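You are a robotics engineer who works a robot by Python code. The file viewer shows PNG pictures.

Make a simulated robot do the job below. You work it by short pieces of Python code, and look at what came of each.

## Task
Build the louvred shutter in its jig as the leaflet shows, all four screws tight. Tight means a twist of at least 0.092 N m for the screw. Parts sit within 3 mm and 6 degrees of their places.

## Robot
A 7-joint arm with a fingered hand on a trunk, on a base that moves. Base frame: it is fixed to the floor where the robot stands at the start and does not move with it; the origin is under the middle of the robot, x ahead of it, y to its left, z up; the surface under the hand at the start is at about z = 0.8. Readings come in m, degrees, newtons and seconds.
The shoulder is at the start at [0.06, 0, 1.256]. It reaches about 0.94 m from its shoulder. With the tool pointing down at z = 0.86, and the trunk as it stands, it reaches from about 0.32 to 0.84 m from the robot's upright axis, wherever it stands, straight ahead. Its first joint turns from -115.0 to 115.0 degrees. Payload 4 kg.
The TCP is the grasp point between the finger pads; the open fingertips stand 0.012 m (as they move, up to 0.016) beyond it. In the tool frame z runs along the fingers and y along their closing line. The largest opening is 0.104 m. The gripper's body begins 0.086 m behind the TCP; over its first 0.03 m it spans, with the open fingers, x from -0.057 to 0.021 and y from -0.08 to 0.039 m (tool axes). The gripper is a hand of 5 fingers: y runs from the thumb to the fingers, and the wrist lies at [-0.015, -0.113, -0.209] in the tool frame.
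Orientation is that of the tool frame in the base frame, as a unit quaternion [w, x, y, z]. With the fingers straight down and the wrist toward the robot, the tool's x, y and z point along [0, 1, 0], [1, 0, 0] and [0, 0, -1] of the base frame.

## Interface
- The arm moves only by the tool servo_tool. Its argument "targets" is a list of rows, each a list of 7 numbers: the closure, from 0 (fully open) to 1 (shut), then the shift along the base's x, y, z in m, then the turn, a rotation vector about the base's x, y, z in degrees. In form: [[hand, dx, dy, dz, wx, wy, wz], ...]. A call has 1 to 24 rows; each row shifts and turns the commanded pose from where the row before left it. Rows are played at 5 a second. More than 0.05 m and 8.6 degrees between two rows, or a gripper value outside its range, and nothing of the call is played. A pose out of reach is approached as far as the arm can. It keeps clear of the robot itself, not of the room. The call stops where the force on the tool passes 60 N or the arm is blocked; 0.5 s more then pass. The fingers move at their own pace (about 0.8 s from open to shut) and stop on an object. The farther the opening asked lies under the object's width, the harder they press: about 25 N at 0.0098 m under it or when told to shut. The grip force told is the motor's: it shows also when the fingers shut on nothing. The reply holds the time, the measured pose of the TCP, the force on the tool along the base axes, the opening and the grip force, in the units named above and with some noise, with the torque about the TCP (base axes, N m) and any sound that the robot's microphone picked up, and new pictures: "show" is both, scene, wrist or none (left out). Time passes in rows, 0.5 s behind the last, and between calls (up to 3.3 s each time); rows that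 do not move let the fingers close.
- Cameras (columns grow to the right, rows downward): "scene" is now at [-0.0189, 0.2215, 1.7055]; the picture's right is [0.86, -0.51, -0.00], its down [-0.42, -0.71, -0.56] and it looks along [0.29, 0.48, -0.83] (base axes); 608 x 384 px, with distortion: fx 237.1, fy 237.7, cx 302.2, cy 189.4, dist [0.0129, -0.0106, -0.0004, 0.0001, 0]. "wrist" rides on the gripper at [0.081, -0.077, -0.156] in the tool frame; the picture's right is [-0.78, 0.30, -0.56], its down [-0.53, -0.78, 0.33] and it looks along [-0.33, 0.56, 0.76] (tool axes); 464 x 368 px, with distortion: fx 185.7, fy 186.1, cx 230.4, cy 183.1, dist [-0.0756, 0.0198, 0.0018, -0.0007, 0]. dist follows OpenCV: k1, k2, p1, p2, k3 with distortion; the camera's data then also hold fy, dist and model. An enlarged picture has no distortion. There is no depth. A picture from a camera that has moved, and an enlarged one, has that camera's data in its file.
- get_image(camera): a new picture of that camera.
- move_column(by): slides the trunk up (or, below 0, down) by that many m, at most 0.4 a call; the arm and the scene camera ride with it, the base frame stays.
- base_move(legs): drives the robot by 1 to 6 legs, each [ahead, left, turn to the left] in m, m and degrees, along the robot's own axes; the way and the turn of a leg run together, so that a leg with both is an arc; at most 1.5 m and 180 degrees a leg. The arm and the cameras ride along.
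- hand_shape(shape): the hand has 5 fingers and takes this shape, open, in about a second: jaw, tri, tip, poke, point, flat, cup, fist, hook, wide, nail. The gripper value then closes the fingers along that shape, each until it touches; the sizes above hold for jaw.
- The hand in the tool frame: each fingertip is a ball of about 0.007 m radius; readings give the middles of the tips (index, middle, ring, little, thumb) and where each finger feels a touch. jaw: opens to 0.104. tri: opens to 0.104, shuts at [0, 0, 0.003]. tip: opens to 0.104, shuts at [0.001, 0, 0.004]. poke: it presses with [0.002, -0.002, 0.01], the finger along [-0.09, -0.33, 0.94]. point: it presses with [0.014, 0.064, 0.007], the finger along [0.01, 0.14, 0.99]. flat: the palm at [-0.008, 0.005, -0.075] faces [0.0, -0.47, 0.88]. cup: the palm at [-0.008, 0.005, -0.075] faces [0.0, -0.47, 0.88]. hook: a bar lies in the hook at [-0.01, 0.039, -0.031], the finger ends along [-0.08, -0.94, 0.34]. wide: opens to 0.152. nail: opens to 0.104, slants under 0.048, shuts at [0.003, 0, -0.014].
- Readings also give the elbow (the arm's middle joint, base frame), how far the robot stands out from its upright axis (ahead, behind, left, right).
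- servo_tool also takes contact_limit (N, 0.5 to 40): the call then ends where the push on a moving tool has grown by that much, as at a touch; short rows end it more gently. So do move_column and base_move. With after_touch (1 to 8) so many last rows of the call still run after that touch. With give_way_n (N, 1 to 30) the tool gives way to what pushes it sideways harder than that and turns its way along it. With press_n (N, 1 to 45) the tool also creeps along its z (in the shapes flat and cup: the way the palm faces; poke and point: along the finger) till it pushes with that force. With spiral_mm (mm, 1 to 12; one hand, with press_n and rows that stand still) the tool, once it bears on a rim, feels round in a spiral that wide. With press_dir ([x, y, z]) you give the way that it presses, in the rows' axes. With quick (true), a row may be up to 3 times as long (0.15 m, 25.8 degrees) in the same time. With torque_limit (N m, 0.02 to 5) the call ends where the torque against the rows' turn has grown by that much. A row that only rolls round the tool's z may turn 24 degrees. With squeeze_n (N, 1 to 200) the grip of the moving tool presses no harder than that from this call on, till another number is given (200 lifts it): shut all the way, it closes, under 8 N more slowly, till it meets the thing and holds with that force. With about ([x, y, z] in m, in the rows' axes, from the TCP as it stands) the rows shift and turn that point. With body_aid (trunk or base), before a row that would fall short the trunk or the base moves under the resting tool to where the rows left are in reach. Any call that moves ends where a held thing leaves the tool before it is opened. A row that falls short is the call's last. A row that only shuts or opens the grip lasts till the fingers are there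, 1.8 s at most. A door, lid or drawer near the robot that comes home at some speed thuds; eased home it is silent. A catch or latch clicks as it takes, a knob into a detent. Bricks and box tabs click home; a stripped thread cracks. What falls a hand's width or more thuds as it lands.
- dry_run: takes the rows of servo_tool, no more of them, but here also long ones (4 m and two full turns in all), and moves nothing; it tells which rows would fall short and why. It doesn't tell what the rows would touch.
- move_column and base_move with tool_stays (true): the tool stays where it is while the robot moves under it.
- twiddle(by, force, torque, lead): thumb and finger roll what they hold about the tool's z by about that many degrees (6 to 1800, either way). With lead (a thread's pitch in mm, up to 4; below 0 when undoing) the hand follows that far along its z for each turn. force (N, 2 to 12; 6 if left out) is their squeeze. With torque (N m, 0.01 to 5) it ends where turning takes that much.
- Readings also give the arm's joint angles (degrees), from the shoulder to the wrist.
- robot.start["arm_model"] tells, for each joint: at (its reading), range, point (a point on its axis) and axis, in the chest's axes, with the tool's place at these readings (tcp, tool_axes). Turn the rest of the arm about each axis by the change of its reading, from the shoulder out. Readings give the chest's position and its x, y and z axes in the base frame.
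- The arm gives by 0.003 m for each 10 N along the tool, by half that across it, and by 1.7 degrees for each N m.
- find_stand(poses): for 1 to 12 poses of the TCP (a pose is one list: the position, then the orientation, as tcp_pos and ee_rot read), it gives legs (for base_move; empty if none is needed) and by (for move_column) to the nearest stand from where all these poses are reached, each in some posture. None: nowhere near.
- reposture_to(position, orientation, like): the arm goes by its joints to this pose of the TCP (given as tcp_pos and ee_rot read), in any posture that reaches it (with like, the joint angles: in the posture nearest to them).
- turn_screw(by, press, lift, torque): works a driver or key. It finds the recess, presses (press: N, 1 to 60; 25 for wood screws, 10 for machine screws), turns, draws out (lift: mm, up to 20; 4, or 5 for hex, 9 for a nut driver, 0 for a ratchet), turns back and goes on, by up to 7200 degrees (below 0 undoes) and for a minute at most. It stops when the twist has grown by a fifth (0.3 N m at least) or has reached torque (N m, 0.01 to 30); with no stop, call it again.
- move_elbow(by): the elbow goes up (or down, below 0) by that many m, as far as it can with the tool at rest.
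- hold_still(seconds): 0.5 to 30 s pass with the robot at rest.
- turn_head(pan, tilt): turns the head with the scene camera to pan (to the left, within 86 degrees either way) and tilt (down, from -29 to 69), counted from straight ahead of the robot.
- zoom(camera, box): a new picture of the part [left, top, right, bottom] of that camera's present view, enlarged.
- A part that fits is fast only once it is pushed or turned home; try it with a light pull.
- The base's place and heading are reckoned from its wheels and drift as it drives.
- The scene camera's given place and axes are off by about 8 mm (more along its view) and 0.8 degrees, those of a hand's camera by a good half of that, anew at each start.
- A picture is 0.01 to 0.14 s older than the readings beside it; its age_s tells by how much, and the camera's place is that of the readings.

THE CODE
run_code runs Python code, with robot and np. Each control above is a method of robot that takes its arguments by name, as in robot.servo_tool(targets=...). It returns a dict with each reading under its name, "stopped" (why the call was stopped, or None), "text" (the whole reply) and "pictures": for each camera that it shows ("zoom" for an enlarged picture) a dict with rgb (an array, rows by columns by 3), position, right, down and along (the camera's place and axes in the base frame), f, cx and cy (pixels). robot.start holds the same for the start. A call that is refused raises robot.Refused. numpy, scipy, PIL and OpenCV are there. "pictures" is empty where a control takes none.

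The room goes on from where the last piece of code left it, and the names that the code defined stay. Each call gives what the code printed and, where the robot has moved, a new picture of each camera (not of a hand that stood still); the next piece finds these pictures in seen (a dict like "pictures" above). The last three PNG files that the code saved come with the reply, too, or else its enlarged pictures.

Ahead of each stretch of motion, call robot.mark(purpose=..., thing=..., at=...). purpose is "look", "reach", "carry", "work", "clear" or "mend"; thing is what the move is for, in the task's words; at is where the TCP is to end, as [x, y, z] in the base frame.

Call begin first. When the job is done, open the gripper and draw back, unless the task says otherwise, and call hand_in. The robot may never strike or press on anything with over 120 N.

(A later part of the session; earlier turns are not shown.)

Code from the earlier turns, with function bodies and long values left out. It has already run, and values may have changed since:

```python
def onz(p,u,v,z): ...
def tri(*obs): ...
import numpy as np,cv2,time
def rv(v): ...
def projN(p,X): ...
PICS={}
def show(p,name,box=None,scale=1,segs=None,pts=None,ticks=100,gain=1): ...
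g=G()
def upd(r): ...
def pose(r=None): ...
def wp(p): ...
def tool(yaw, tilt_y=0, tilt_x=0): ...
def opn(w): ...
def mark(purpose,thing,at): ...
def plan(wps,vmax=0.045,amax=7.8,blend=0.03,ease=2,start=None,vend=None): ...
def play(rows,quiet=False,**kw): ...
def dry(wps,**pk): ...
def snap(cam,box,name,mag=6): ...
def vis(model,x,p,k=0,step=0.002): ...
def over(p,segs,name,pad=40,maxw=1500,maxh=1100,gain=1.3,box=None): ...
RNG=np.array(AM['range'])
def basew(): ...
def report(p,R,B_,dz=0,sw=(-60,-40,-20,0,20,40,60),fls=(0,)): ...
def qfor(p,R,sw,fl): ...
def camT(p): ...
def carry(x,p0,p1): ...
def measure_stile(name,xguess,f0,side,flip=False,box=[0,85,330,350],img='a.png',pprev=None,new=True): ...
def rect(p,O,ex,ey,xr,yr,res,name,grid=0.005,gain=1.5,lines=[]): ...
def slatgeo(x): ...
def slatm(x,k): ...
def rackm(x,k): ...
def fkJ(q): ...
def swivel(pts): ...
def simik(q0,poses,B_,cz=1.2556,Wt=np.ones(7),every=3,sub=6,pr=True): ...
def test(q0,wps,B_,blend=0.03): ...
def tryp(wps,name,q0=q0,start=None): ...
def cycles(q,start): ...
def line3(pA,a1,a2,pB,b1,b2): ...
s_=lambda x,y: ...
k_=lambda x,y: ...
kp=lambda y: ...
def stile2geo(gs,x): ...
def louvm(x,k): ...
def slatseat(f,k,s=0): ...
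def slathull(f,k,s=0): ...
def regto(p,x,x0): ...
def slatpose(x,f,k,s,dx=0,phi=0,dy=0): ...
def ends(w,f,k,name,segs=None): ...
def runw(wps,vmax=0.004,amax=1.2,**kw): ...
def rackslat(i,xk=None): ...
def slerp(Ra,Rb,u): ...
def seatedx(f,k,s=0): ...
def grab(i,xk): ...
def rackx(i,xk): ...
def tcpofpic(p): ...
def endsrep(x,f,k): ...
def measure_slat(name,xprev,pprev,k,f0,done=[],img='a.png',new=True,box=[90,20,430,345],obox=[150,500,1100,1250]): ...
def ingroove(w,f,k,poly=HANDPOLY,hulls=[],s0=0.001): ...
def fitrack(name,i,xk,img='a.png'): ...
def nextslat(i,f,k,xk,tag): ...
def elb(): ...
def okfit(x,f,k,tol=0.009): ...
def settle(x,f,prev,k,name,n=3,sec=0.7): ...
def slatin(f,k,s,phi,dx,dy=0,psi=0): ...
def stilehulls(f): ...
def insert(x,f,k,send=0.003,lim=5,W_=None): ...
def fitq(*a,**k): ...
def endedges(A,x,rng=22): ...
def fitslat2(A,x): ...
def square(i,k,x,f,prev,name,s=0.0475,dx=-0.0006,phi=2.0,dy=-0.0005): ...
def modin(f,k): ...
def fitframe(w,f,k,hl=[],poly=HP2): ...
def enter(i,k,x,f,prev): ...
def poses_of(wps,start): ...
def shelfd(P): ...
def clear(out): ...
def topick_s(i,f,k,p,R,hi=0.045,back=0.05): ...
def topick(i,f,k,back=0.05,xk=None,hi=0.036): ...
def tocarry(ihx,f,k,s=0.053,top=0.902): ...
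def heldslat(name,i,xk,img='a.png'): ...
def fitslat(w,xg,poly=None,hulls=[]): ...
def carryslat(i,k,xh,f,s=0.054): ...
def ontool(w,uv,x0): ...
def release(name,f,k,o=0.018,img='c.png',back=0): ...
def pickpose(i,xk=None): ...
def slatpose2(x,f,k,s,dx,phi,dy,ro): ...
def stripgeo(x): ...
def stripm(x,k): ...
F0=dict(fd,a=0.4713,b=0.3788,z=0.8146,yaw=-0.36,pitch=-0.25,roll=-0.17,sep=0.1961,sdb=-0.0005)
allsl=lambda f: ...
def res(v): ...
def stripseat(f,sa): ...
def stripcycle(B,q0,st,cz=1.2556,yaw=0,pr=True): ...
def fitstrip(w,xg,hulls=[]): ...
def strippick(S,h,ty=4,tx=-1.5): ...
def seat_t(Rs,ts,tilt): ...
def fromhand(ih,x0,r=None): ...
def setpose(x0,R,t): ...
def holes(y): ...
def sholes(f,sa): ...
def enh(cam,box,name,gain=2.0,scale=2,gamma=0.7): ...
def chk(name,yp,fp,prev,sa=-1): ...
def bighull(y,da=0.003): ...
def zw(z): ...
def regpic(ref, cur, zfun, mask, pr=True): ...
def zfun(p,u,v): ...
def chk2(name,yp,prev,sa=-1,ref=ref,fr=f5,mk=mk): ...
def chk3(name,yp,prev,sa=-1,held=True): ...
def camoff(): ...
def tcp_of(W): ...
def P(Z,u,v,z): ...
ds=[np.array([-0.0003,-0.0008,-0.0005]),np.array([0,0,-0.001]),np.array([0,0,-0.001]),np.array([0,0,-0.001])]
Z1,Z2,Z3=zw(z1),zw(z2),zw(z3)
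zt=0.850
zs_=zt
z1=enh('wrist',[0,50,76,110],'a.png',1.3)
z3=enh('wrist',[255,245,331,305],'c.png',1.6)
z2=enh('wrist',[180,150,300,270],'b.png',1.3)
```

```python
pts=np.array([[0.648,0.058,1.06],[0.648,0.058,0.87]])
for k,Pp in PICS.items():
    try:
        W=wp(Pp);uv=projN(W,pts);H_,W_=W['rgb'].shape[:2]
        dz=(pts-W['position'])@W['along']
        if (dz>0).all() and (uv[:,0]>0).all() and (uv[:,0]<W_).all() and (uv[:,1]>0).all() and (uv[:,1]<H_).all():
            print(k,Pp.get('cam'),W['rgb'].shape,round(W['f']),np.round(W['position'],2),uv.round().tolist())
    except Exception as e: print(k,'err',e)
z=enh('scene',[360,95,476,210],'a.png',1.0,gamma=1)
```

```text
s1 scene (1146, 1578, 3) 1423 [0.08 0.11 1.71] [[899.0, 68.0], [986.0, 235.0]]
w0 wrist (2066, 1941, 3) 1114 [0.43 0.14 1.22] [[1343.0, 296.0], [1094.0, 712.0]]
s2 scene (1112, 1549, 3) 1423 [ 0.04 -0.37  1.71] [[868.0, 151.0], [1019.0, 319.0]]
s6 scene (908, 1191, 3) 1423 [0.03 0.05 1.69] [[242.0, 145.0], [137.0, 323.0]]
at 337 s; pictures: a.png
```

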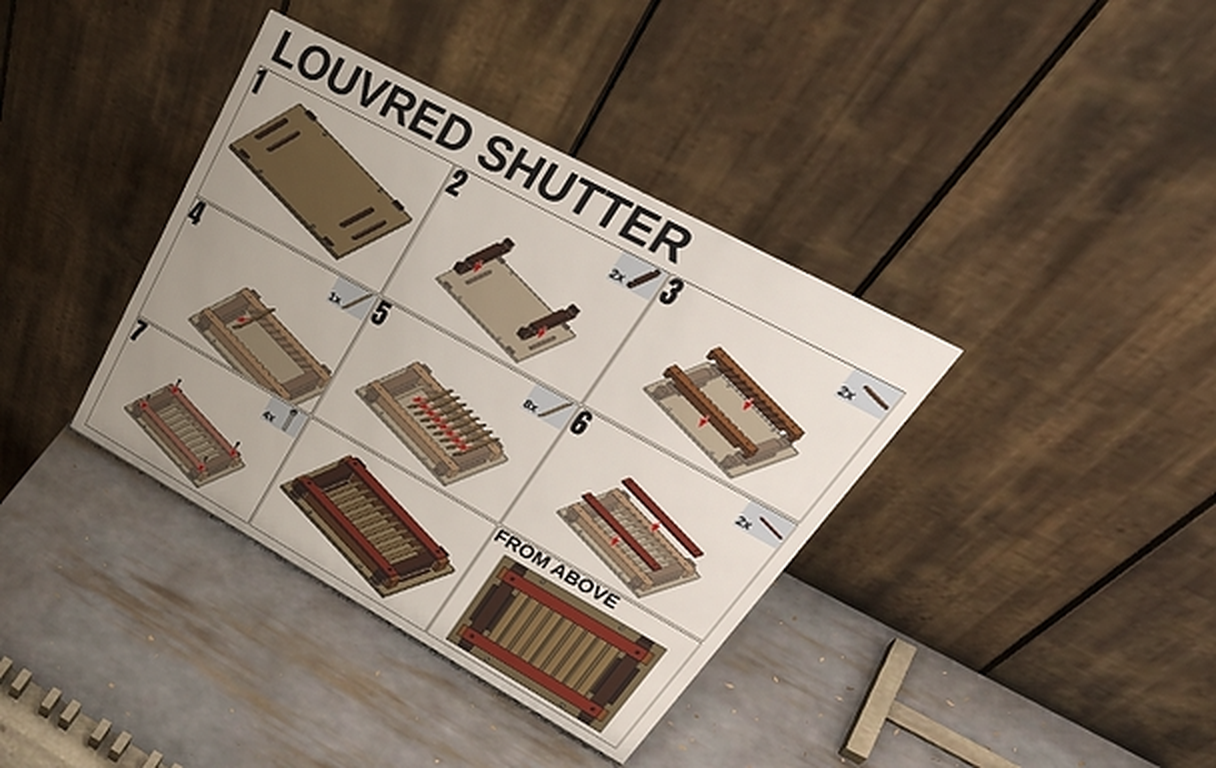

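```python
show(wp(PICS['w0']),'a.png',box=[850,100,1750,1000],scale=1.2,gain=1.3)
show(wp(PICS['s1']),'b.png',box=[780,0,1200,380],scale=2.5,gain=1.3)
show(wp(PICS['s6']),'c.png',box=[0,50,450,450],scale=2.5,gain=1.3)
```

```text
at 337 s; pictures: a.png, b.png, c.png
```

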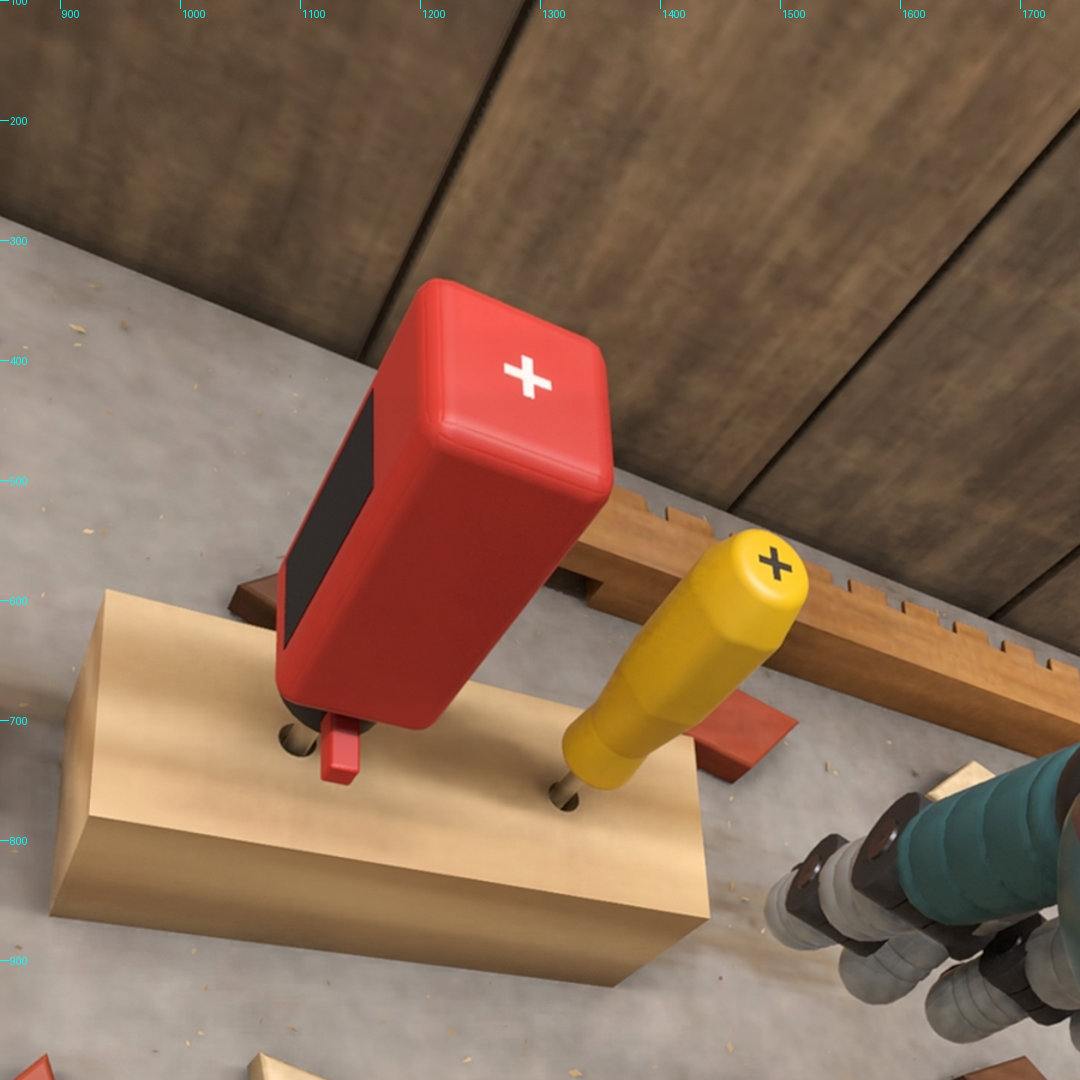

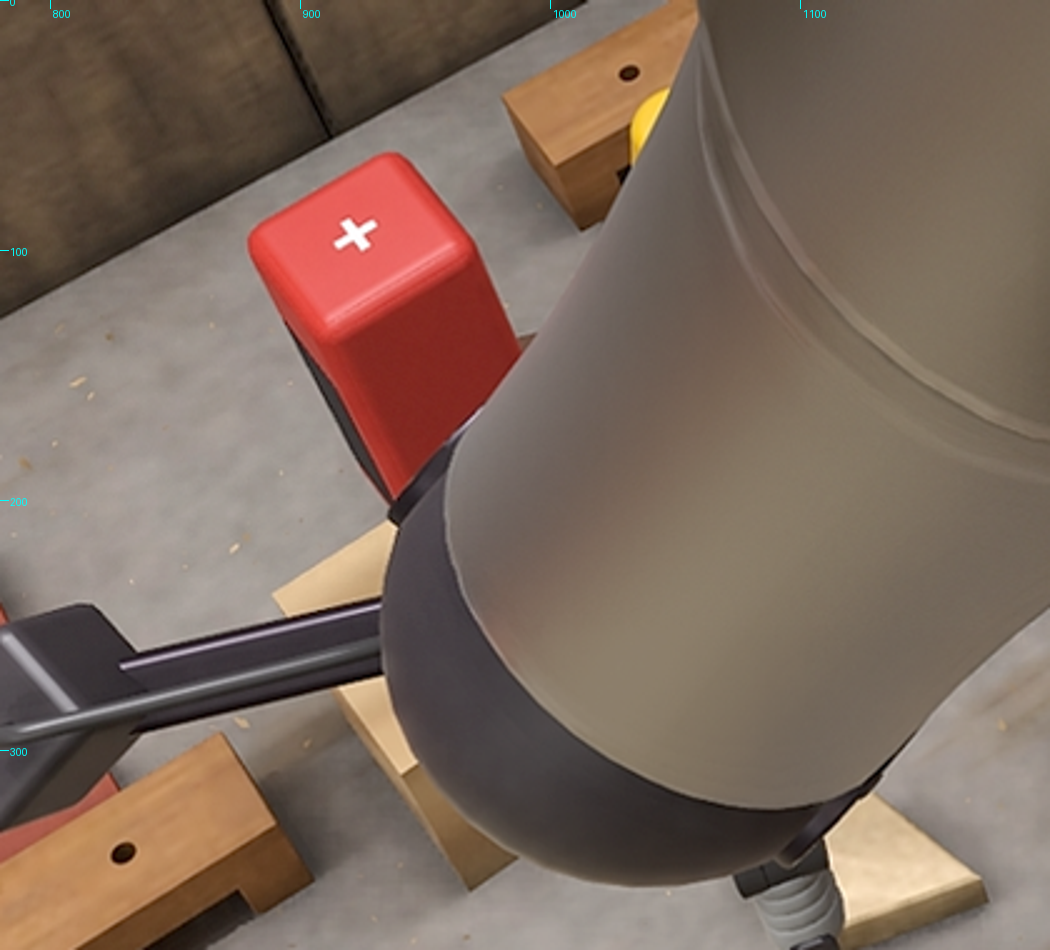

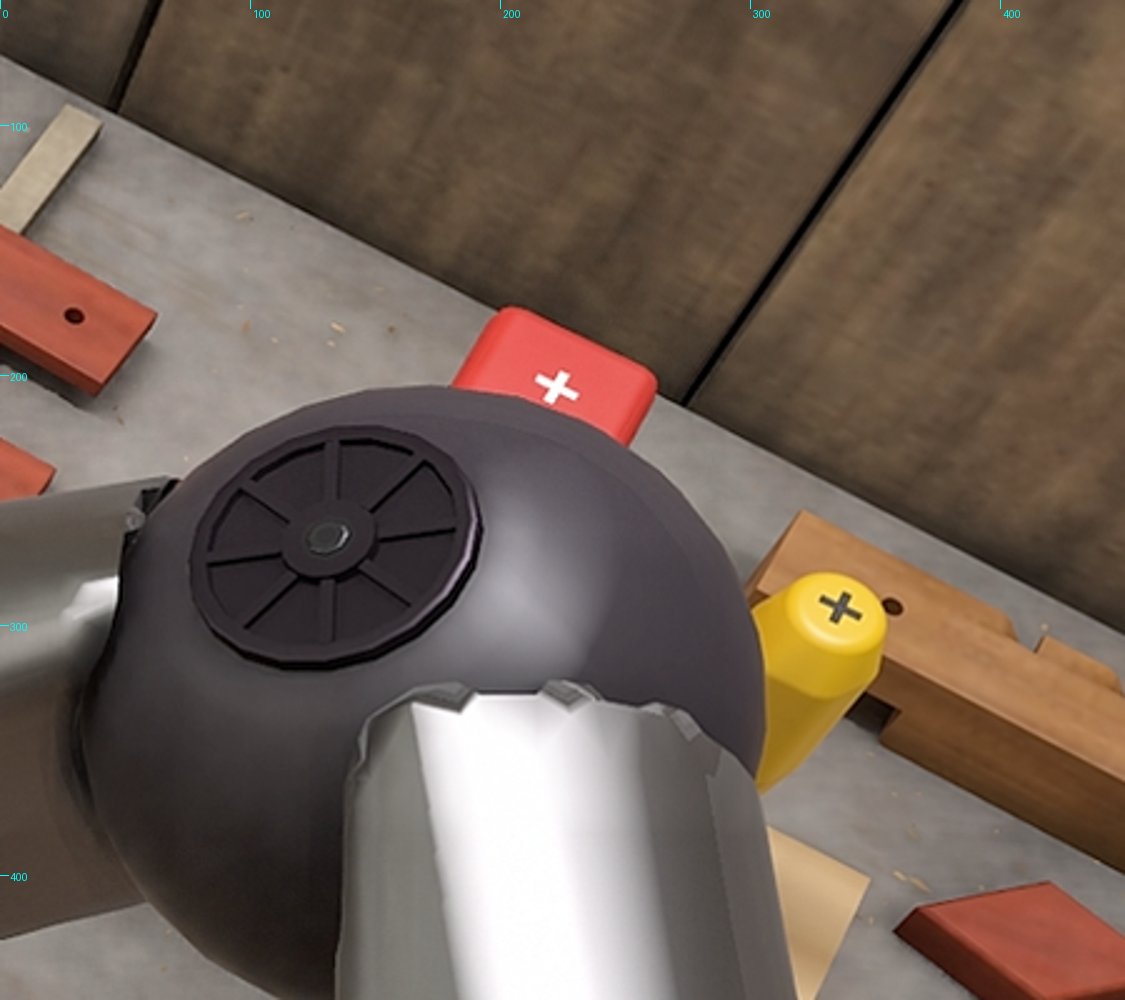

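```python
print(RNG)
B_=basew()
T=[('drv',(0.63,0.055,1.02)),('drvU',(0.63,0.055,1.11)),('s1',(0.362,0.099,1.06)),('s4',(0.362,-0.007,1.10)),('NR',(0.374,0.204,1.07)),('NL',(0.374,0.556,1.07)),('FR',(0.57,0.204,1.07)),('FL',(0.57,0.556,1.07))]
for dz in (0,0.14):
    print('dz',dz)
    for nm,p in T:
        for yaw in (-90,-45,0):
            print(nm,yaw,end=' ');report(np.array(p),tool(yaw,0,0),B_,dz,sw=(-40,0,40))
```

```text
[[-112.  112.]
 [ -18.  155.]
 [-147.  147.]
 [   2.  152.]
 [-164.  164.]
 [-115.  115.]
 [-172.  172.]]
dz 0
drv -90 D 0.651  |-40 q2=75 q5=10 q6=46 q7=58 |0 q2=70 q5=-39 q6=50 q7=76 |40 q2=75 q5=-81 q6=62 q7=85
drv -45 D 0.619  |-40 q2=71 q5=63 q6=32 q7=-29 |0 q2=64 q5=-3 q6=22 q7=5 |40 q2=71 q5=-67 q6=33 q7=37
drv 0 D 0.664  |-40 q2=78 q5=79 q6=60 q7=-76 |0 q2=73 q5=36 q6=49 q7=-68 |40 q2=78 q5=-12 q6=46 q7=-52
drvU -90 D 0.653  |-40 q2=68 q5=11 q6=53 q7=53 |0 q2=63 q5=-35 q6=56 q7=70 |40 q2=68 q5=-77 q6=68 q7=79
drvU -45 D 0.622  |-40 q2=63 q5=55 q6=39 q7=-23 |0 q2=56 q5=-2 q6=31 q7=4 |40 q2=63 q5=-59 q6=41 q7=30
drvU 0 D 0.666  |-40 q2=71 q5=75 q6=66 q7=-70 |0 q2=66 q5=33 q6=56 q7=-62 |40 q2=71 q5=-13 q6=54 q7=-48
s1 -90 D 0.422  |-40 q2=50 q5=54 q6=16 q7=-2 |0 q2=35 q5=-69 q6=23 q7=100 |40 q2=50 q5=-98 q6=55 q7=105
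s1 -45 D 0.418  |-40 q2=50 q5=101 q6=43 q7=-91 |0 q2=34 q5=74 q6=11 q7=-89 |40 q2=50 q5=-88 q6=22 q7=51
s1 0 D 0.487  |-40 q2=55 q5=87 q6=72 q7=-119 |0 q2=42 q5=52 q6=45 q7=-108 |40 q2=55 q5=-8 q6=33 q7=-66
s4 -90 D 0.512  |-40 q2=53 q5=42 q6=26 q7=3 |0 q2=41 q5=-43 q6=26 q7=66 |40 q2=53 q5=-87 q6=51 q7=83
s4 -45 D 0.517  |-40 q2=53 q5=85 q6=47 q7=-76 |0 q2=41 q5=37 q6=23 q7=-54 |40 q2=53 q5=-52 q6=27 q7=10
s4 0 D 0.590  |-40 q2=60 q5=80 q6=77 q7=-105 |0 q2=52 q5=42 q6=58 q7=-95 |40 q2=60 q5=-5 q6=52 q7=-70
NR -90 D 0.357  |-40 q2=46 q5=41 q6=14 q7=17 |0 q2=26 q5=-73 q6=29 q7=115 |40 q2=46 q5=-97 q6=63 q7=119
NR -45 D 0.335  |-40 q2=45 q5=107 q6=39 q7=-92 |0 q2=24 q5=128 q6=6 q7=-135 |40 q2=45 q5=-106 q6=29 q7=78
NR 0 D 0.396  |-40 q2=48 q5=91 q6=69 q7=-123 |0 q2=31 q5=62 q6=37 q7=-114 |40 q2=48 q5=-17 q6=22 q7=-51
NL -90 D 0.306  |-40 q2=43 q5=6 q6=44 q7=101 |0 q2=21 q5=-41 q6=55 q7=146 |40 q2=43 q5=-67 q6=85 q7=168
NL -45 D 0.219  |-40 q2=40 q5=30 q6=11 q7=39 |0 q2=12 q5=-77 q6=34 q7=138 |40 q2=40 q5=-93 q6=72 q7=141
NL 0 D 0.180  |-40! q2=39 q5=118 q6=39 q7=-102 |0! q2=7 q5=179 q6=14 q7=-179 |40! q2=39 q5=-118 q6=39 q7=102
FR -90 D 0.524  |-40 q2=57 q5=10 q6=35 q7=60 |0 q2=45 q5=-49 q6=45 q7=99 |40 q2=57 q5=-86 q6=69 q7=110
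FR -45 D 0.479  |-40 q2=53 q5=79 q6=26 q7=-46 |0 q2=40 q5=-34 q6=11 q7=42 |40 q2=53 q5=-91 q6=38 q7=73
FR 0 D 0.514  |-40 q2=56 q5=90 q6=57 q7=-96 |0 q2=44 q5=51 q6=31 q7=-83 |40 q2=56 q5=-28 q6=25 q7=-27
FL -90 D 0.490  |-40 q2=54 q5=4 q6=55 q7=97 |0 q2=41 q5=-39 q6=64 q7=128 |40 q2=54 q5=-72 q6=88 q7=144
FL -45 D 0.406  |-40 q2=48 q5=23 q6=20 q7=40 |0 q2=32 q5=-64 q6=34 q7=110 |40 q2=48 q5=-93 q6=65 q7=118
FL 0 D 0.375  |-40 q2=47 q5=102 q6=33 q7=-80 |0! q2=28 q5=172 q6=0 q7=-172 |40 q2=47 q5=-102 q6=33 q7=80
dz 0.14
drv -90 D 0.671  |-40 q2=91 q5=5 q6=41 q7=67 |0 q2=87 q5=-44 q6=45 q7=83 |40 q2=91 q5=-86 q6=55 q7=89
drv -45 D 0.640  |-40 q2=86 q5=71 q6=23 q7=-34 |0 q2=81 q5=-6 q6=14 q7=7 |40 q2=86 q5=-76 q6=25 q7=43
drv 0 D 0.684  |-40 q2=94 q5=82 q6=52 q7=-78 |0 q2=91 q5=40 q6=44 q7=-73 |40 q2=94 q5=-7 q6=42 q7=-61
drvU -90 D 0.655  |-40 q2=80 q5=8 q6=43 q7=61 |0 q2=75 q5=-41 q6=47 q7=79 |40 q2=80 q5=-84 q6=59 q7=87
drvU -45 D 0.623  |-40 q2=76 q5=66 q6=28 q7=-32 |0 q2=69 q5=-4 q6=18 q7=6 |40 q2=76 q5=-71 q6=30 q7=40
drvU 0 D 0.668  |-40 q2=83 q5=81 q6=57 q7=-78 |0 q2=79 q5=38 q6=46 q7=-71 |40 q2=83 q5=-11 q6=43 q7=-55
s1 -90 D 0.441  |-40 q2=67 q5=121 q6=7 q7=-60 |0 q2=55 q5=-109 q6=23 q7=143 |40 q2=67 q5=-118 q6=52 q7=123
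s1 -45 D 0.437  |-40 q2=66 q5=126 q6=41 q7=-112 |0 q2=55 q5=141 q6=17 q7=-157 |40 q2=66 q5=-135 q6=20 q7=91
s1 0 D 0.503  |-40 q2=70 q5=98 q6=65 q7=-131 |0 q2=60 q5=66 q6=37 q7=-127 |40 q2=70 q5=-4 q6=22 q7=-79
s4 -90 D 0.516  |-40 q2=67 q5=62 q6=13 q7=-9 |0 q2=57 q5=-74 q6=18 q7=99 |40 q2=67 q5=-104 q6=45 q7=99
s4 -45 D 0.522  |-40 q2=67 q5=104 q6=40 q7=-93 |0 q2=57 q5=73 q6=14 q7=-92 |40 q2=67 q5=-76 q6=15 q7=29
s4 0 D 0.594  |-40 q2=73 q5=87 q6=69 q7=-115 |0 q2=66 q5=49 q6=49 q7=-106 |40 q2=73 q5=-4 q6=41 q7=-79
NR -90 D 0.375  |-40 q2=63 q5=148 q6=6 q7=-78 |0 q2=50 q5=-110 q6=29 q7=157 |40 q2=63 q5=-118 q6=60 q7=138
NR -45 D 0.354  |-40 q2=62 q5=140 q6=42 q7=-119 |0! q2=49 q5=168 q6=25 q7=-176 |40 q2=62 q5=-147 q6=33 q7=111
NR 0 D 0.412  |-40 q2=64 q5=108 q6=64 q7=-139 |0 q2=52 q5=88 q6=32 q7=-146 |40 q2=64 q5=-14 q6=7 q7=-64
NL -90 D 0.326  |-40 q2=62 q5=15 q6=25 q7=107 |0! q2=48 q5=-57 q6=40 q7=170 |40! q2=62 q5=-84 q6=73 q7=-176
NL -45 D 0.247  |-40! q2=62 q5=-170 q6=14 q7=-99 |0! q2=48 q5=-120 q6=40 q7=-169 |40 q2=62 q5=-122 q6=72 q7=167
NL 0 D 0.213  |-40! q2=63 q5=164 q6=57 q7=-133 |0! q2=50 q5=179 q6=52 q7=-179 |40! q2=63 q5=-165 q6=57 q7=133
FR -90 D 0.536  |-40 q2=71 q5=6 q6=24 q7=72 |0 q2=62 q5=-62 q6=37 q7=116 |40 q2=71 q5=-97 q6=62 q7=121
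FR -45 D 0.493  |-40 q2=68 q5=114 q6=20 q7=-75 |0 q2=58 q5=-129 q6=8 q7=138 |40 q2=68 q5=-116 q6=33 q7=95
FR 0 D 0.527  |-40 q2=71 q5=105 q6=51 q7=-109 |0 q2=61 q5=74 q6=25 q7=-109 |40 q2=71 q5=-31 q6=13 q7=-31
FL -90 D 0.503  |-40 q2=69 q5=6 q6=44 q7=105 |0 q2=59 q5=-45 q6=53 q7=140 |40 q2=69 q5=-80 q6=78 q7=153
FL -45 D 0.422  |-40 q2=65 q5=32 q6=5 q7=42 |0 q2=53 q5=-92 q6=30 q7=143 |40 q2=65 q5=-110 q6=61 q7=134
FL 0 D 0.392  |-40 q2=63 q5=138 q6=34 q7=-109 |0! q2=51 q5=179 q6=20 q7=-179 |40 q2=63 q5=-138 q6=34 q7=109
at 337 s; pictures: none, as the robot has not moved
```

```python
w0=wp(PICS['w0']);s1=wp(PICS['s1']);s6=wp(PICS['s6']);s2=wp(PICS['s2'])
print(tri((w0,1289.5,414),(s1,922,93.5),(s6,222.5,204.5)))
print(tri((w0,1289.5,414),(s1,922,93.5)),tri((w0,1289.5,414),(s6,222.5,204.5)))
print('yellow',tri((w0,1495.5,570),(s6,336,293)))
print('hole',onz(w0,1099,716,0.867),onz(w0,1319,763,0.867))
for u,v in [(939,591),(925,779),(1441,864),(1428,715)]: print(onz(w0,u,v,0.867))
for u,v in [(892,863),(1360,922)]: print(onz(w0,u,v,0.803))
show(s2,'a.png',box=[750,50,1200,450],scale=2.5,gain=1.3)
show(wp(PICS['wv3']),'b.png',scale=0.5)
```

```text
(array([0.6533, 0.0513, 1.0159]), [np.float64(0.0027575717158457753), np.float64(0.0052634887335317885), np.float64(0.007993284161769315)])
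(array([0.6583, 0.0513, 1.0166]), [np.float64(0.0012116458716486108), np.float64(0.0012116458716489116)]) (array([0.6449, 0.0523, 1.0205]), [np.float64(0.005180911432778044), np.float64(0.005180911432778169)])
yellow (array([ 0.6521, -0.0297,  0.9899]), [np.float64(0.006003468483970235), np.float64(0.006003468483970164)])
hole [0.6487 0.0553 0.867 ] [ 0.6533 -0.0302  0.867 ]
[0.6807 0.1107 0.867 ]
[0.6097 0.1067 0.867 ]
[ 0.621  -0.0855  0.867 ]
[ 0.6914 -0.0822  0.867 ]
[0.607  0.1071 0.803 ]
[ 0.6178 -0.0817  0.803 ]
at 337 s; pictures: a.png, b.png
```

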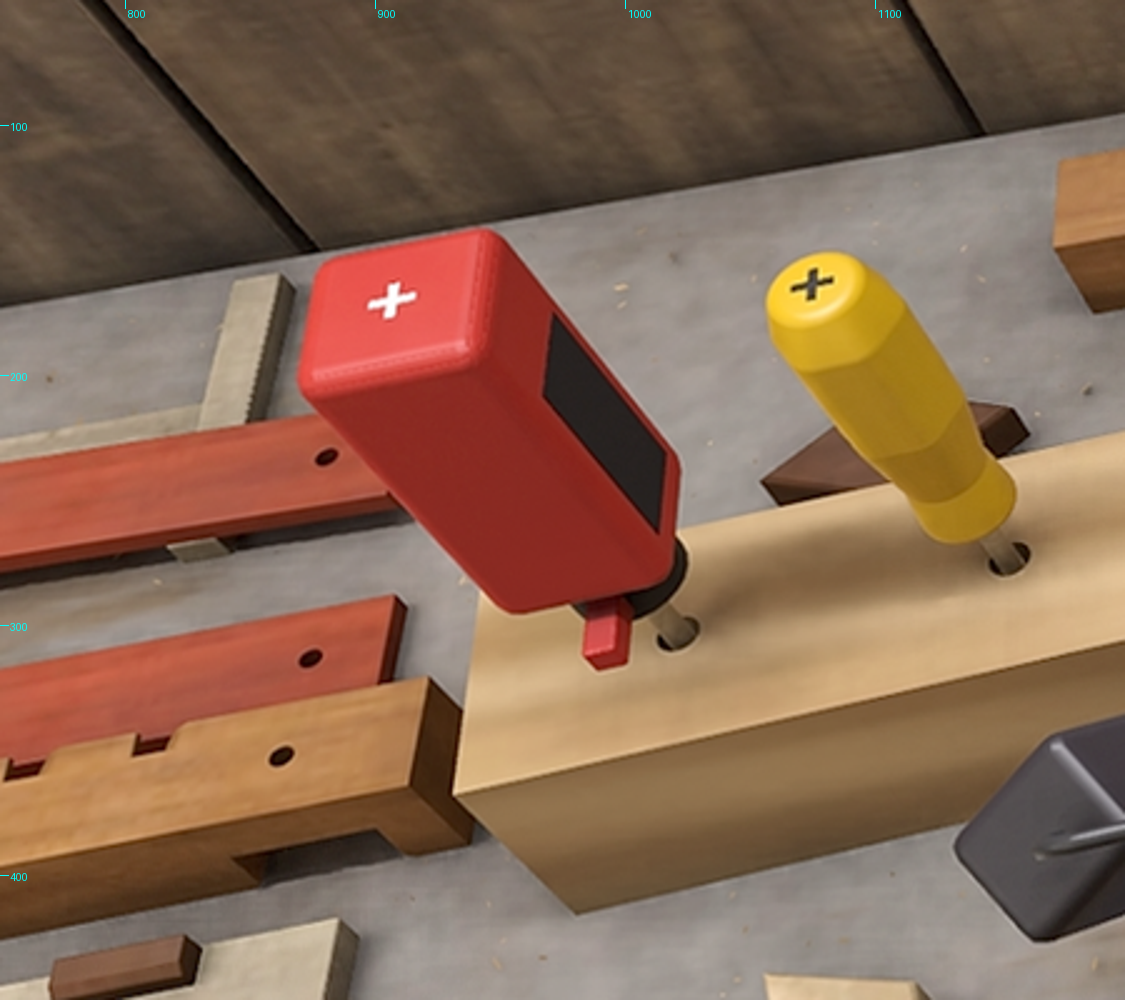

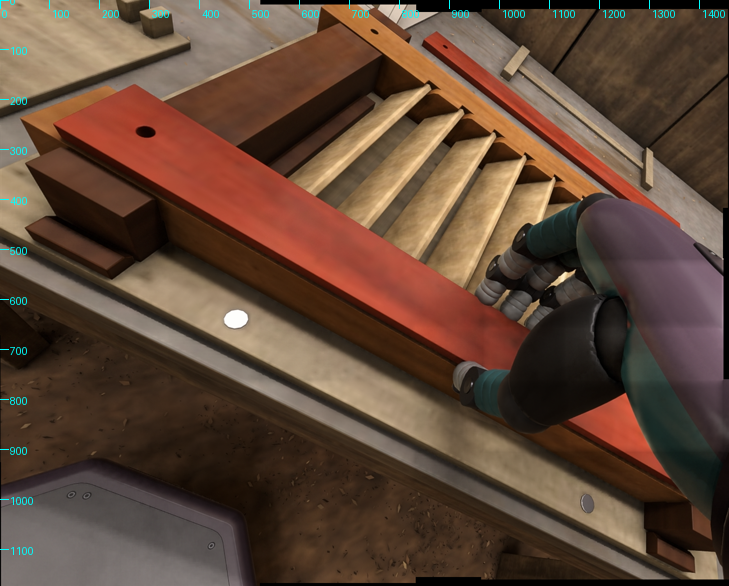

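```python
p0,R0=pose()
RD=tool(-87,0,0)
pH=np.array([0.652,0.075,1.075])
wps=[(p0+[0,0,0.025],R0),(np.array([0.58,0.35,0.93]),slerp(R0,RD,0.15)),(np.array([0.625,0.2,1.06]),slerp(R0,RD,0.7)),(pH,RD)]
dry(wps)
q0=np.array(g.last['joint angles'])
ext=[(np.array([0.655,0.052,0.975]),RD),(np.array([0.655,0.052,1.07]),RD),(np.array([0.362,0.099,1.05]),RD),(np.array([0.374,0.204,1.07]),RD),(np.array([0.362,0.0,1.05]),RD),(np.array([0.374,0.556,1.07]),RD),(np.array([0.57,0.556,1.07]),RD)]
_=simik(q0,poses_of(wps+ext,(p0,R0)),basew(),every=4)
```

```text
14 every row is in reach
fingertips at the last pose, as now bent (base frame): [[0.576, 0.315, 1.088], [0.551, 0.34, 1.122], [0.536, 0.335, 1.131], [0.525, 0.332, 1.137], [0.547, 0.369, 1.09]]
0 [ 34.  66.  10.  99. -30. -19.  -0.] sw 10 err 0.0
4 [24. 51. -3. 99. -8. -7. 10.] sw -2 err 0.1
8 [  8.  52. -30.  83.   7.  18.  31.] sw -23 err 0.1
12 [ 19.  73. -43.  42.  11.  50.  55.] sw -40 err 0.2
16 [ 23.  76. -42.  35.  12.  52.  54.] sw -40 err 0.0
20 [ 16.  55. -41.  83.  11.  25.  43.] sw -33 err 0.1
24 [ 12.  41. -44. 113.   9.   8.  37.] sw -27 err 0.1
28 [ 23.  43. -38. 104.   8.  10.  33.] sw -25 err 0.1
32 [ 24.  43. -37. 104.   8.   9.  33.] sw -24 err 0.1
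36 [-18.  40. -59. 127.  13.   9.  47.] sw -33 err 0.1
40 [-66.  48. -74. 135.  20.  27.  69.] sw -46 err 0.1
44 [-76.  57. -73. 119.  23.  47.  82.] sw -53 err 0.1
48 [-57.  64. -67.  92.  23.  56.  81.] sw -56 err 0.0
at 337 s; pictures: scene, wrist
```

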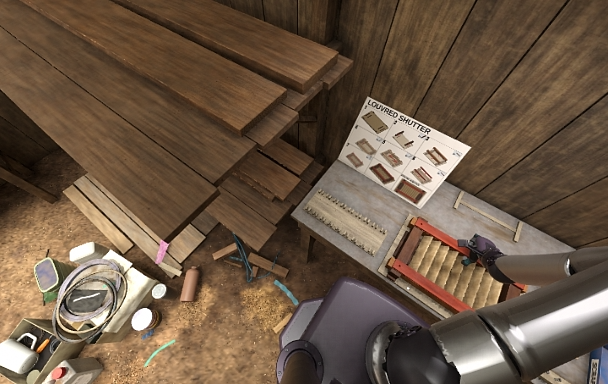

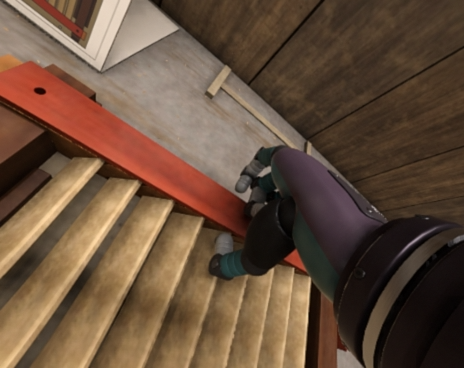

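```python
rows=plan([(p0+[0,0,0.012],R0)],vmax=0.008,ease=0)
rows+=plan([(p0+[0,0,0.035],R0)]+wps[1:],start=(p0+[0,0,0.012],R0),vmax=0.042,blend=0.02,ease=2)
print(len(rows),np.round(rows[:5],4))
mark('reach','electric screwdriver',[0.655,0.052,0.975])
r=play(rows)
r=robot.hand_shape(shape='jaw');upd(r);g.grip=0
r=robot.turn_head(pan=-20,tilt=55);upd(r)
snap('wrist',[60,60,400,368],'wd1',4);w=wp(PICS['wd1'])
show(w,'a.png',scale=0.8)
```

```text
16 [[ 0.5577  0.      0.      0.006   0.      0.      0.    ]
 [ 0.5577  0.      0.      0.006   0.      0.      0.    ]
 [ 0.5577  0.     -0.      0.0135  0.      0.      0.    ]
 [ 0.5577  0.0052 -0.0049  0.0233 -0.0046 -0.0012 -3.2747]
 [ 0.5577  0.0121 -0.0115  0.0316 -0.0107 -0.0027 -7.5461]]
t 340.7 p [0.652  0.0755 1.0755] y [ 0.054 -0.999  0.   ] z [ 0.  0. -1.] F [-0.4 -0.  -0.1] M [ 0.03 -0.01  0.  ] open 0.0459 grip 0.2 q [18.0, 70.9, -44.1, 44.7, 13.1, 49.4, 53.0] | stop: None | joints allow a turn about the tool's z of: [20.0, -100.0]
at 343 s; pictures: scene, wrist, a.png
```

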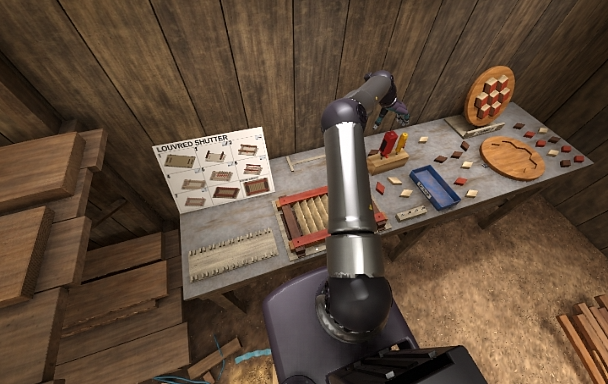

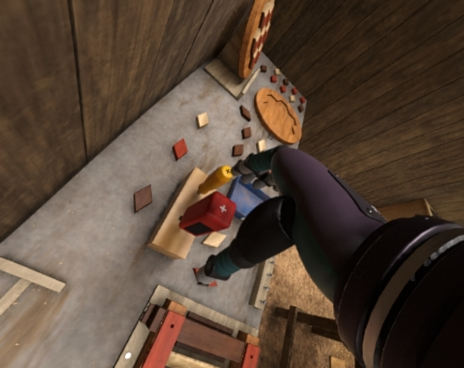

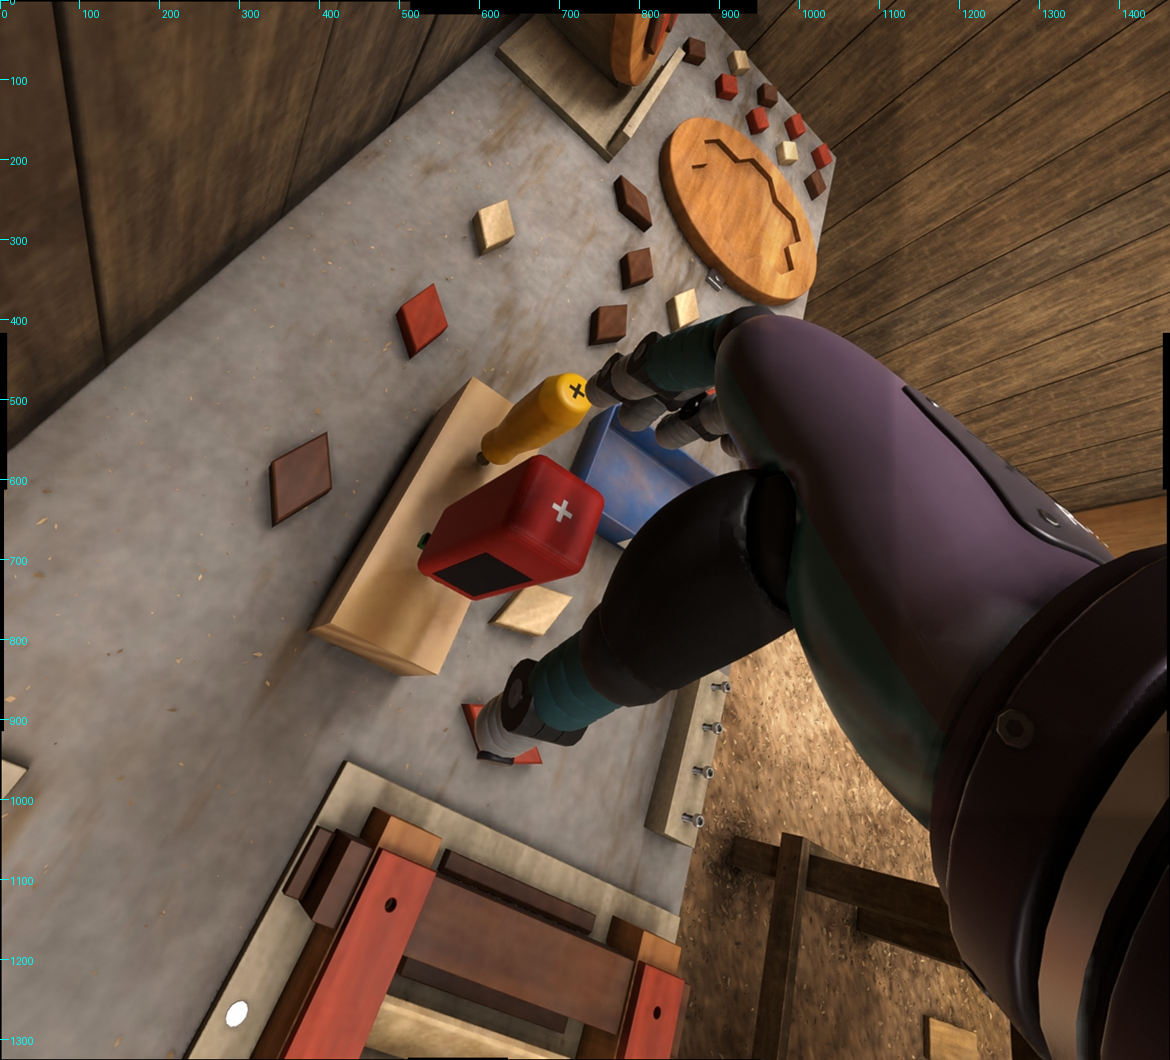

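```python
snap('scene',[360,120,440,230],'sd1',6);s=wp(PICS['sd1'])
show(s,'a.png',scale=1.6,gain=1.2)
snap('wrist',[170,160,250,250],'wd2',6);w2=wp(PICS['wd2'])
show(w2,'b.png',scale=1.8,gain=1.4)
snap('wrist',[240,245,290,315],'wd3',6);w3=wp(PICS['wd3'])
show(w3,'c.png',scale=2.2,gain=1.3)
```

```text
at 343 s; pictures: a.png, b.png, c.png
```

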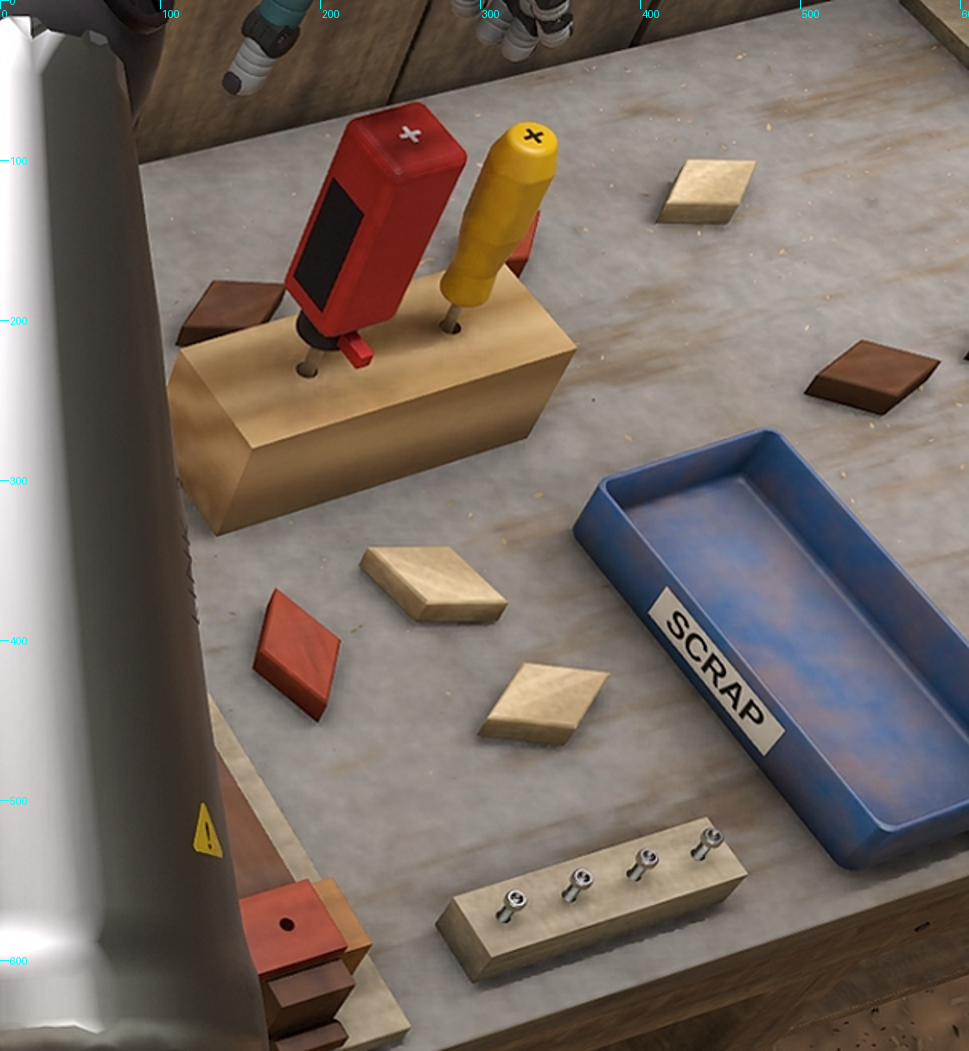

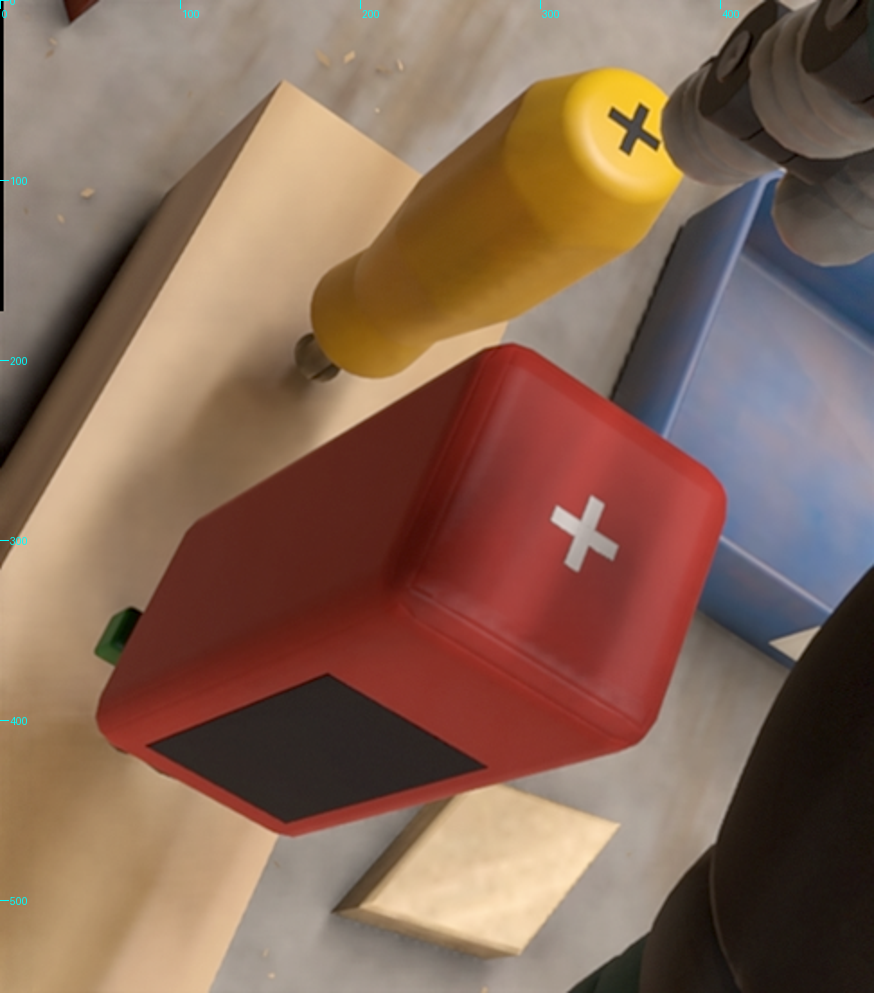

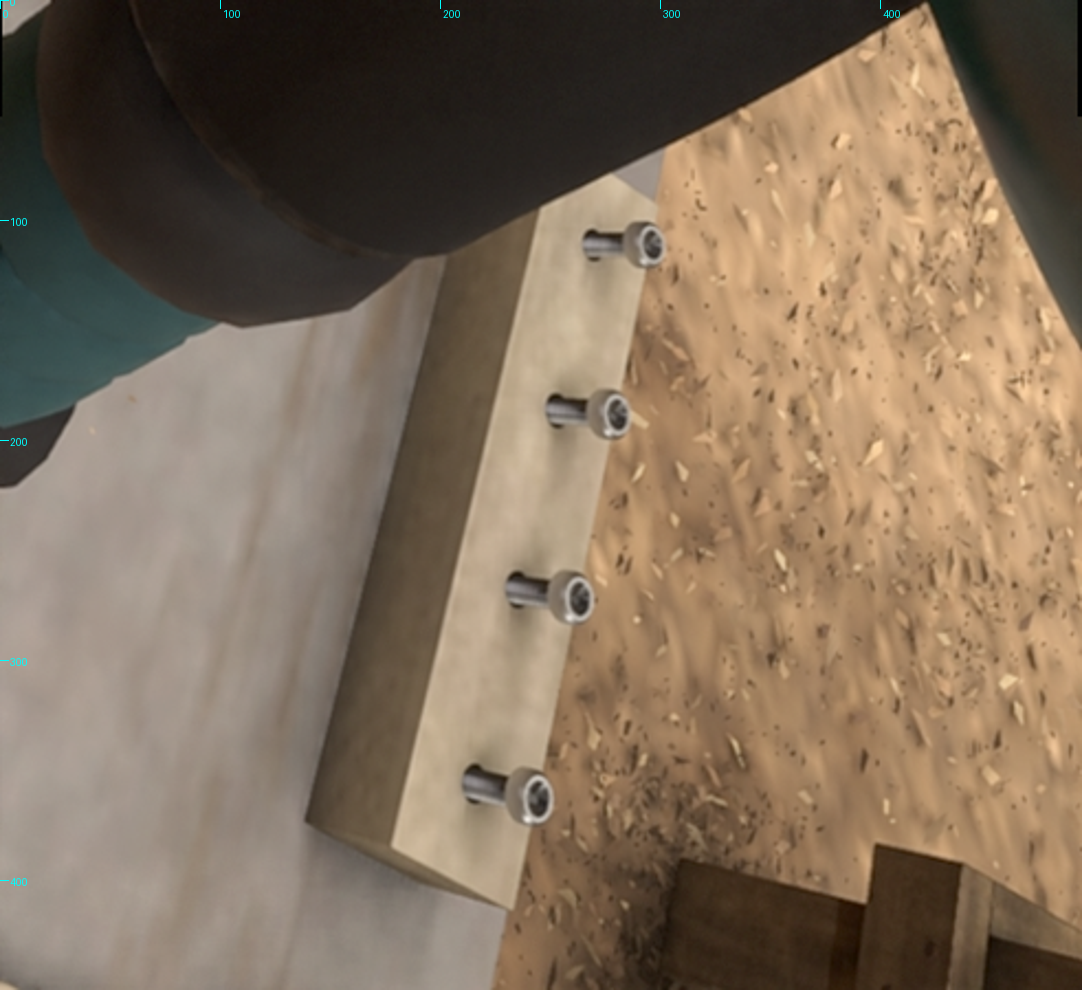

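```python
from scipy.optimize import least_squares
def camv(c0,v):
    c=dict(c0);R=rv(v[3:]);c['position']=np.array(c0['position'])+v[:3]
    for k in('right','down','along'): c[k]=R@c0[k]
    return c
def BA(obs,groups,zfix={},sp=0.012,sr=1.0,pr=True,fix={}):
    # obs: (pic,group or None,name,u,v); groups: names of cameras with a free 6-dof correction
    names=sorted({o[2] for o in obs});X0={}
    for n in names:
        ob=[(o[0],o[3],o[4]) for o in obs if o[2]==n]
        X0[n]=np.array(fix[n]) if n in fix else (onz(*ob[0],zfix[n]) if n in zfix else tri(*ob)[0])
    def un(x): return {gname:x[6*i:6*i+6] for i,gname in enumerate(groups)},{n:x[6*len(groups)+3*i:6*len(groups)+3*i+3] for i,n in enumerate(names)}
    def f(x):
        G,X=un(x);e=[]
        for p,gn,n,u,v in obs:
            c=camv(p,G[gn]) if gn else p
            e+=list((projN(c,X[n][None])[0]-[u,v])/0.8)
        for gn in groups: e+=list(G[gn][:3]/sp)+list(G[gn][3:]/sr)
        for n in zfix: e.append((X[n][2]-zfix[n])/0.0005)
        for n in fix: e+=list((X[n]-fix[n])/0.0003)
        return np.array(e)
    x0=np.concatenate([np.zeros(6*len(groups))]+[X0[n] for n in names])
    s=least_squares(f,x0,x_scale='jac');G,X=un(s.x)
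    if pr:
        print('rms',np.sqrt((s.fun[:2*len(obs)]**2).mean()).round(2),{k:(v*[1e3,1e3,1e3,1,1,1]).round(1).tolist() for k,v in G.items()})
        for n in names: print(n,X[n].round(4))
    return G,X
w1=wp(PICS['wd1'])
obs=[(s,'S','red',256,84),(w2,None,'red',324.5,296),(s,'S','yel',333.5,84.5),(w2,None,'yel',352,71.5),
(s,'S','s1',322.5,562),(s,'S','s2',364,548.5),(s,'S','s3',405,535.5),(s,'S','s4',446,522),
(w3,None,'s1',244.5,363.5),(w3,None,'s2',262.5,272.5),(w3,None,'s3',280.5,188),(w3,None,'s4',296.5,111),
(s,'S','NR',179.5,578),(w1,None,'NR',821.5,1266),
(s,'S','hb1',272.5,578.5),(w3,None,'hb1',139,372.5),(s,'S','ht1',283,560),(w3,None,'ht1',178,385),(s,'S','ht2',308,598),(w3,None,'ht2',232.5,414),
(s,'S','bt1',113,217),(w1,None,'bt1',409,781),(s,'S','bt2',157,279),(w1,None,'bt2',547,842),
(s,'S','pad1',211.5,111.5),(w2,None,'pad1',181.5,374.5),(s,'S','pad2',227,131),(w2,None,'pad2',271,426),(s,'S','pad3',203,194.5),(w2,None,'pad3',158,457),(s,'S','pad4',183.5,171),(w2,None,'pad4',82,414.5),
(s,'S','tile',300,342),(s,'S','yhole',281.5,204),(w2,None,'yhole',177,198)]
obs=[o for o in obs if o[2]!='tile']
G,X=BA(obs,['S'],zfix={'NR':0.8572,'hb1':0.803})
```

```text
rms 0.57 {'S': [-14.9, 3.0, 9.3, -0.9, 0.1, 1.1]}
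NR [0.3693 0.2039 0.8575]
bt1 [0.6734 0.1006 0.8749]
bt2 [0.6037 0.0961 0.874 ]
hb1 [0.3695 0.1093 0.8028]
ht1 [0.3704 0.1099 0.8289]
ht2 [0.3384 0.1099 0.8282]
pad1 [0.6502 0.066  0.999 ]
pad2 [0.6259 0.0664 1.0024]
pad3 [0.6256 0.0657 0.9367]
pad4 [0.6511 0.067  0.9379]
red [0.6385 0.0452 1.0304]
s1 [0.3539 0.0943 0.8453]
s2 [0.3541 0.0603 0.8453]
s3 [0.354  0.026  0.8456]
s4 [ 0.3541 -0.008   0.8462]
yel [ 0.646  -0.0355  1.001 ]
yhole [ 0.6433 -0.039   0.8752]
at 343 s; pictures: none, as the robot has not moved
```

```python
print(onz(w1,489,1131.5,0.8572),onz(w1,821.5,1266,0.8572),w1['position'])
print(sholes(F0,1),sholes(F0,-1))
over(w1,vis(louvm,F0,w1),'o.png',box=[250,900,1000,1325])
# add old wrist picture as a third view
obs2=obs+[(w0,'W0','red',1289.5,414),(w0,'W0','yel',1495.5,570),(w0,'W0','bt1',939,591),(w0,'W0','bt2',925,779),(w0,'W0','yhole',1319,763),(w0,'W0','pad1',1161,424),(w0,'W0','pad2',1161,505),(w0,'W0','pad3',1087,641),(w0,'W0','pad4',1087,566)]
G,X=BA(obs2,['S','W0'],zfix={'NR':0.8572,'hb1':0.803})
```

```text
[0.5642 0.2022 0.8572] [0.3687 0.2039 0.8572] [0.7265 0.1595 1.2378]
[[0.5703 0.554  0.8498]
 [0.5681 0.202  0.8509]] [[0.3742 0.5558 0.8489]
 [0.372  0.2038 0.85  ]]
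rms 0.78 {'S': [-18.0, 3.3, 7.5, -1.0, -0.0, 1.2], 'W0': [-2.2, -9.3, 1.6, -0.0, 0.1, -0.6]}
NR [0.3691 0.2039 0.8574]
bt1 [0.6735 0.0998 0.8742]
bt2 [0.6038 0.0962 0.8743]
hb1 [0.3696 0.1093 0.8029]
ht1 [0.3705 0.1099 0.8289]
ht2 [0.3384 0.1099 0.8282]
pad1 [0.6508 0.0668 1.0009]
pad2 [0.6254 0.0659 1.0013]
pad3 [0.6258 0.0659 0.9372]
pad4 [0.6512 0.0674 0.9382]
red [0.6387 0.0454 1.0309]
s1 [0.354  0.0943 0.8453]
s2 [0.3542 0.0603 0.8454]
s3 [0.3542 0.026  0.8458]
s4 [ 0.3543 -0.0079  0.8464]
yel [ 0.6461 -0.0353  1.0014]
yhole [ 0.6436 -0.0379  0.8767]
at 343 s; pictures: o.png
```

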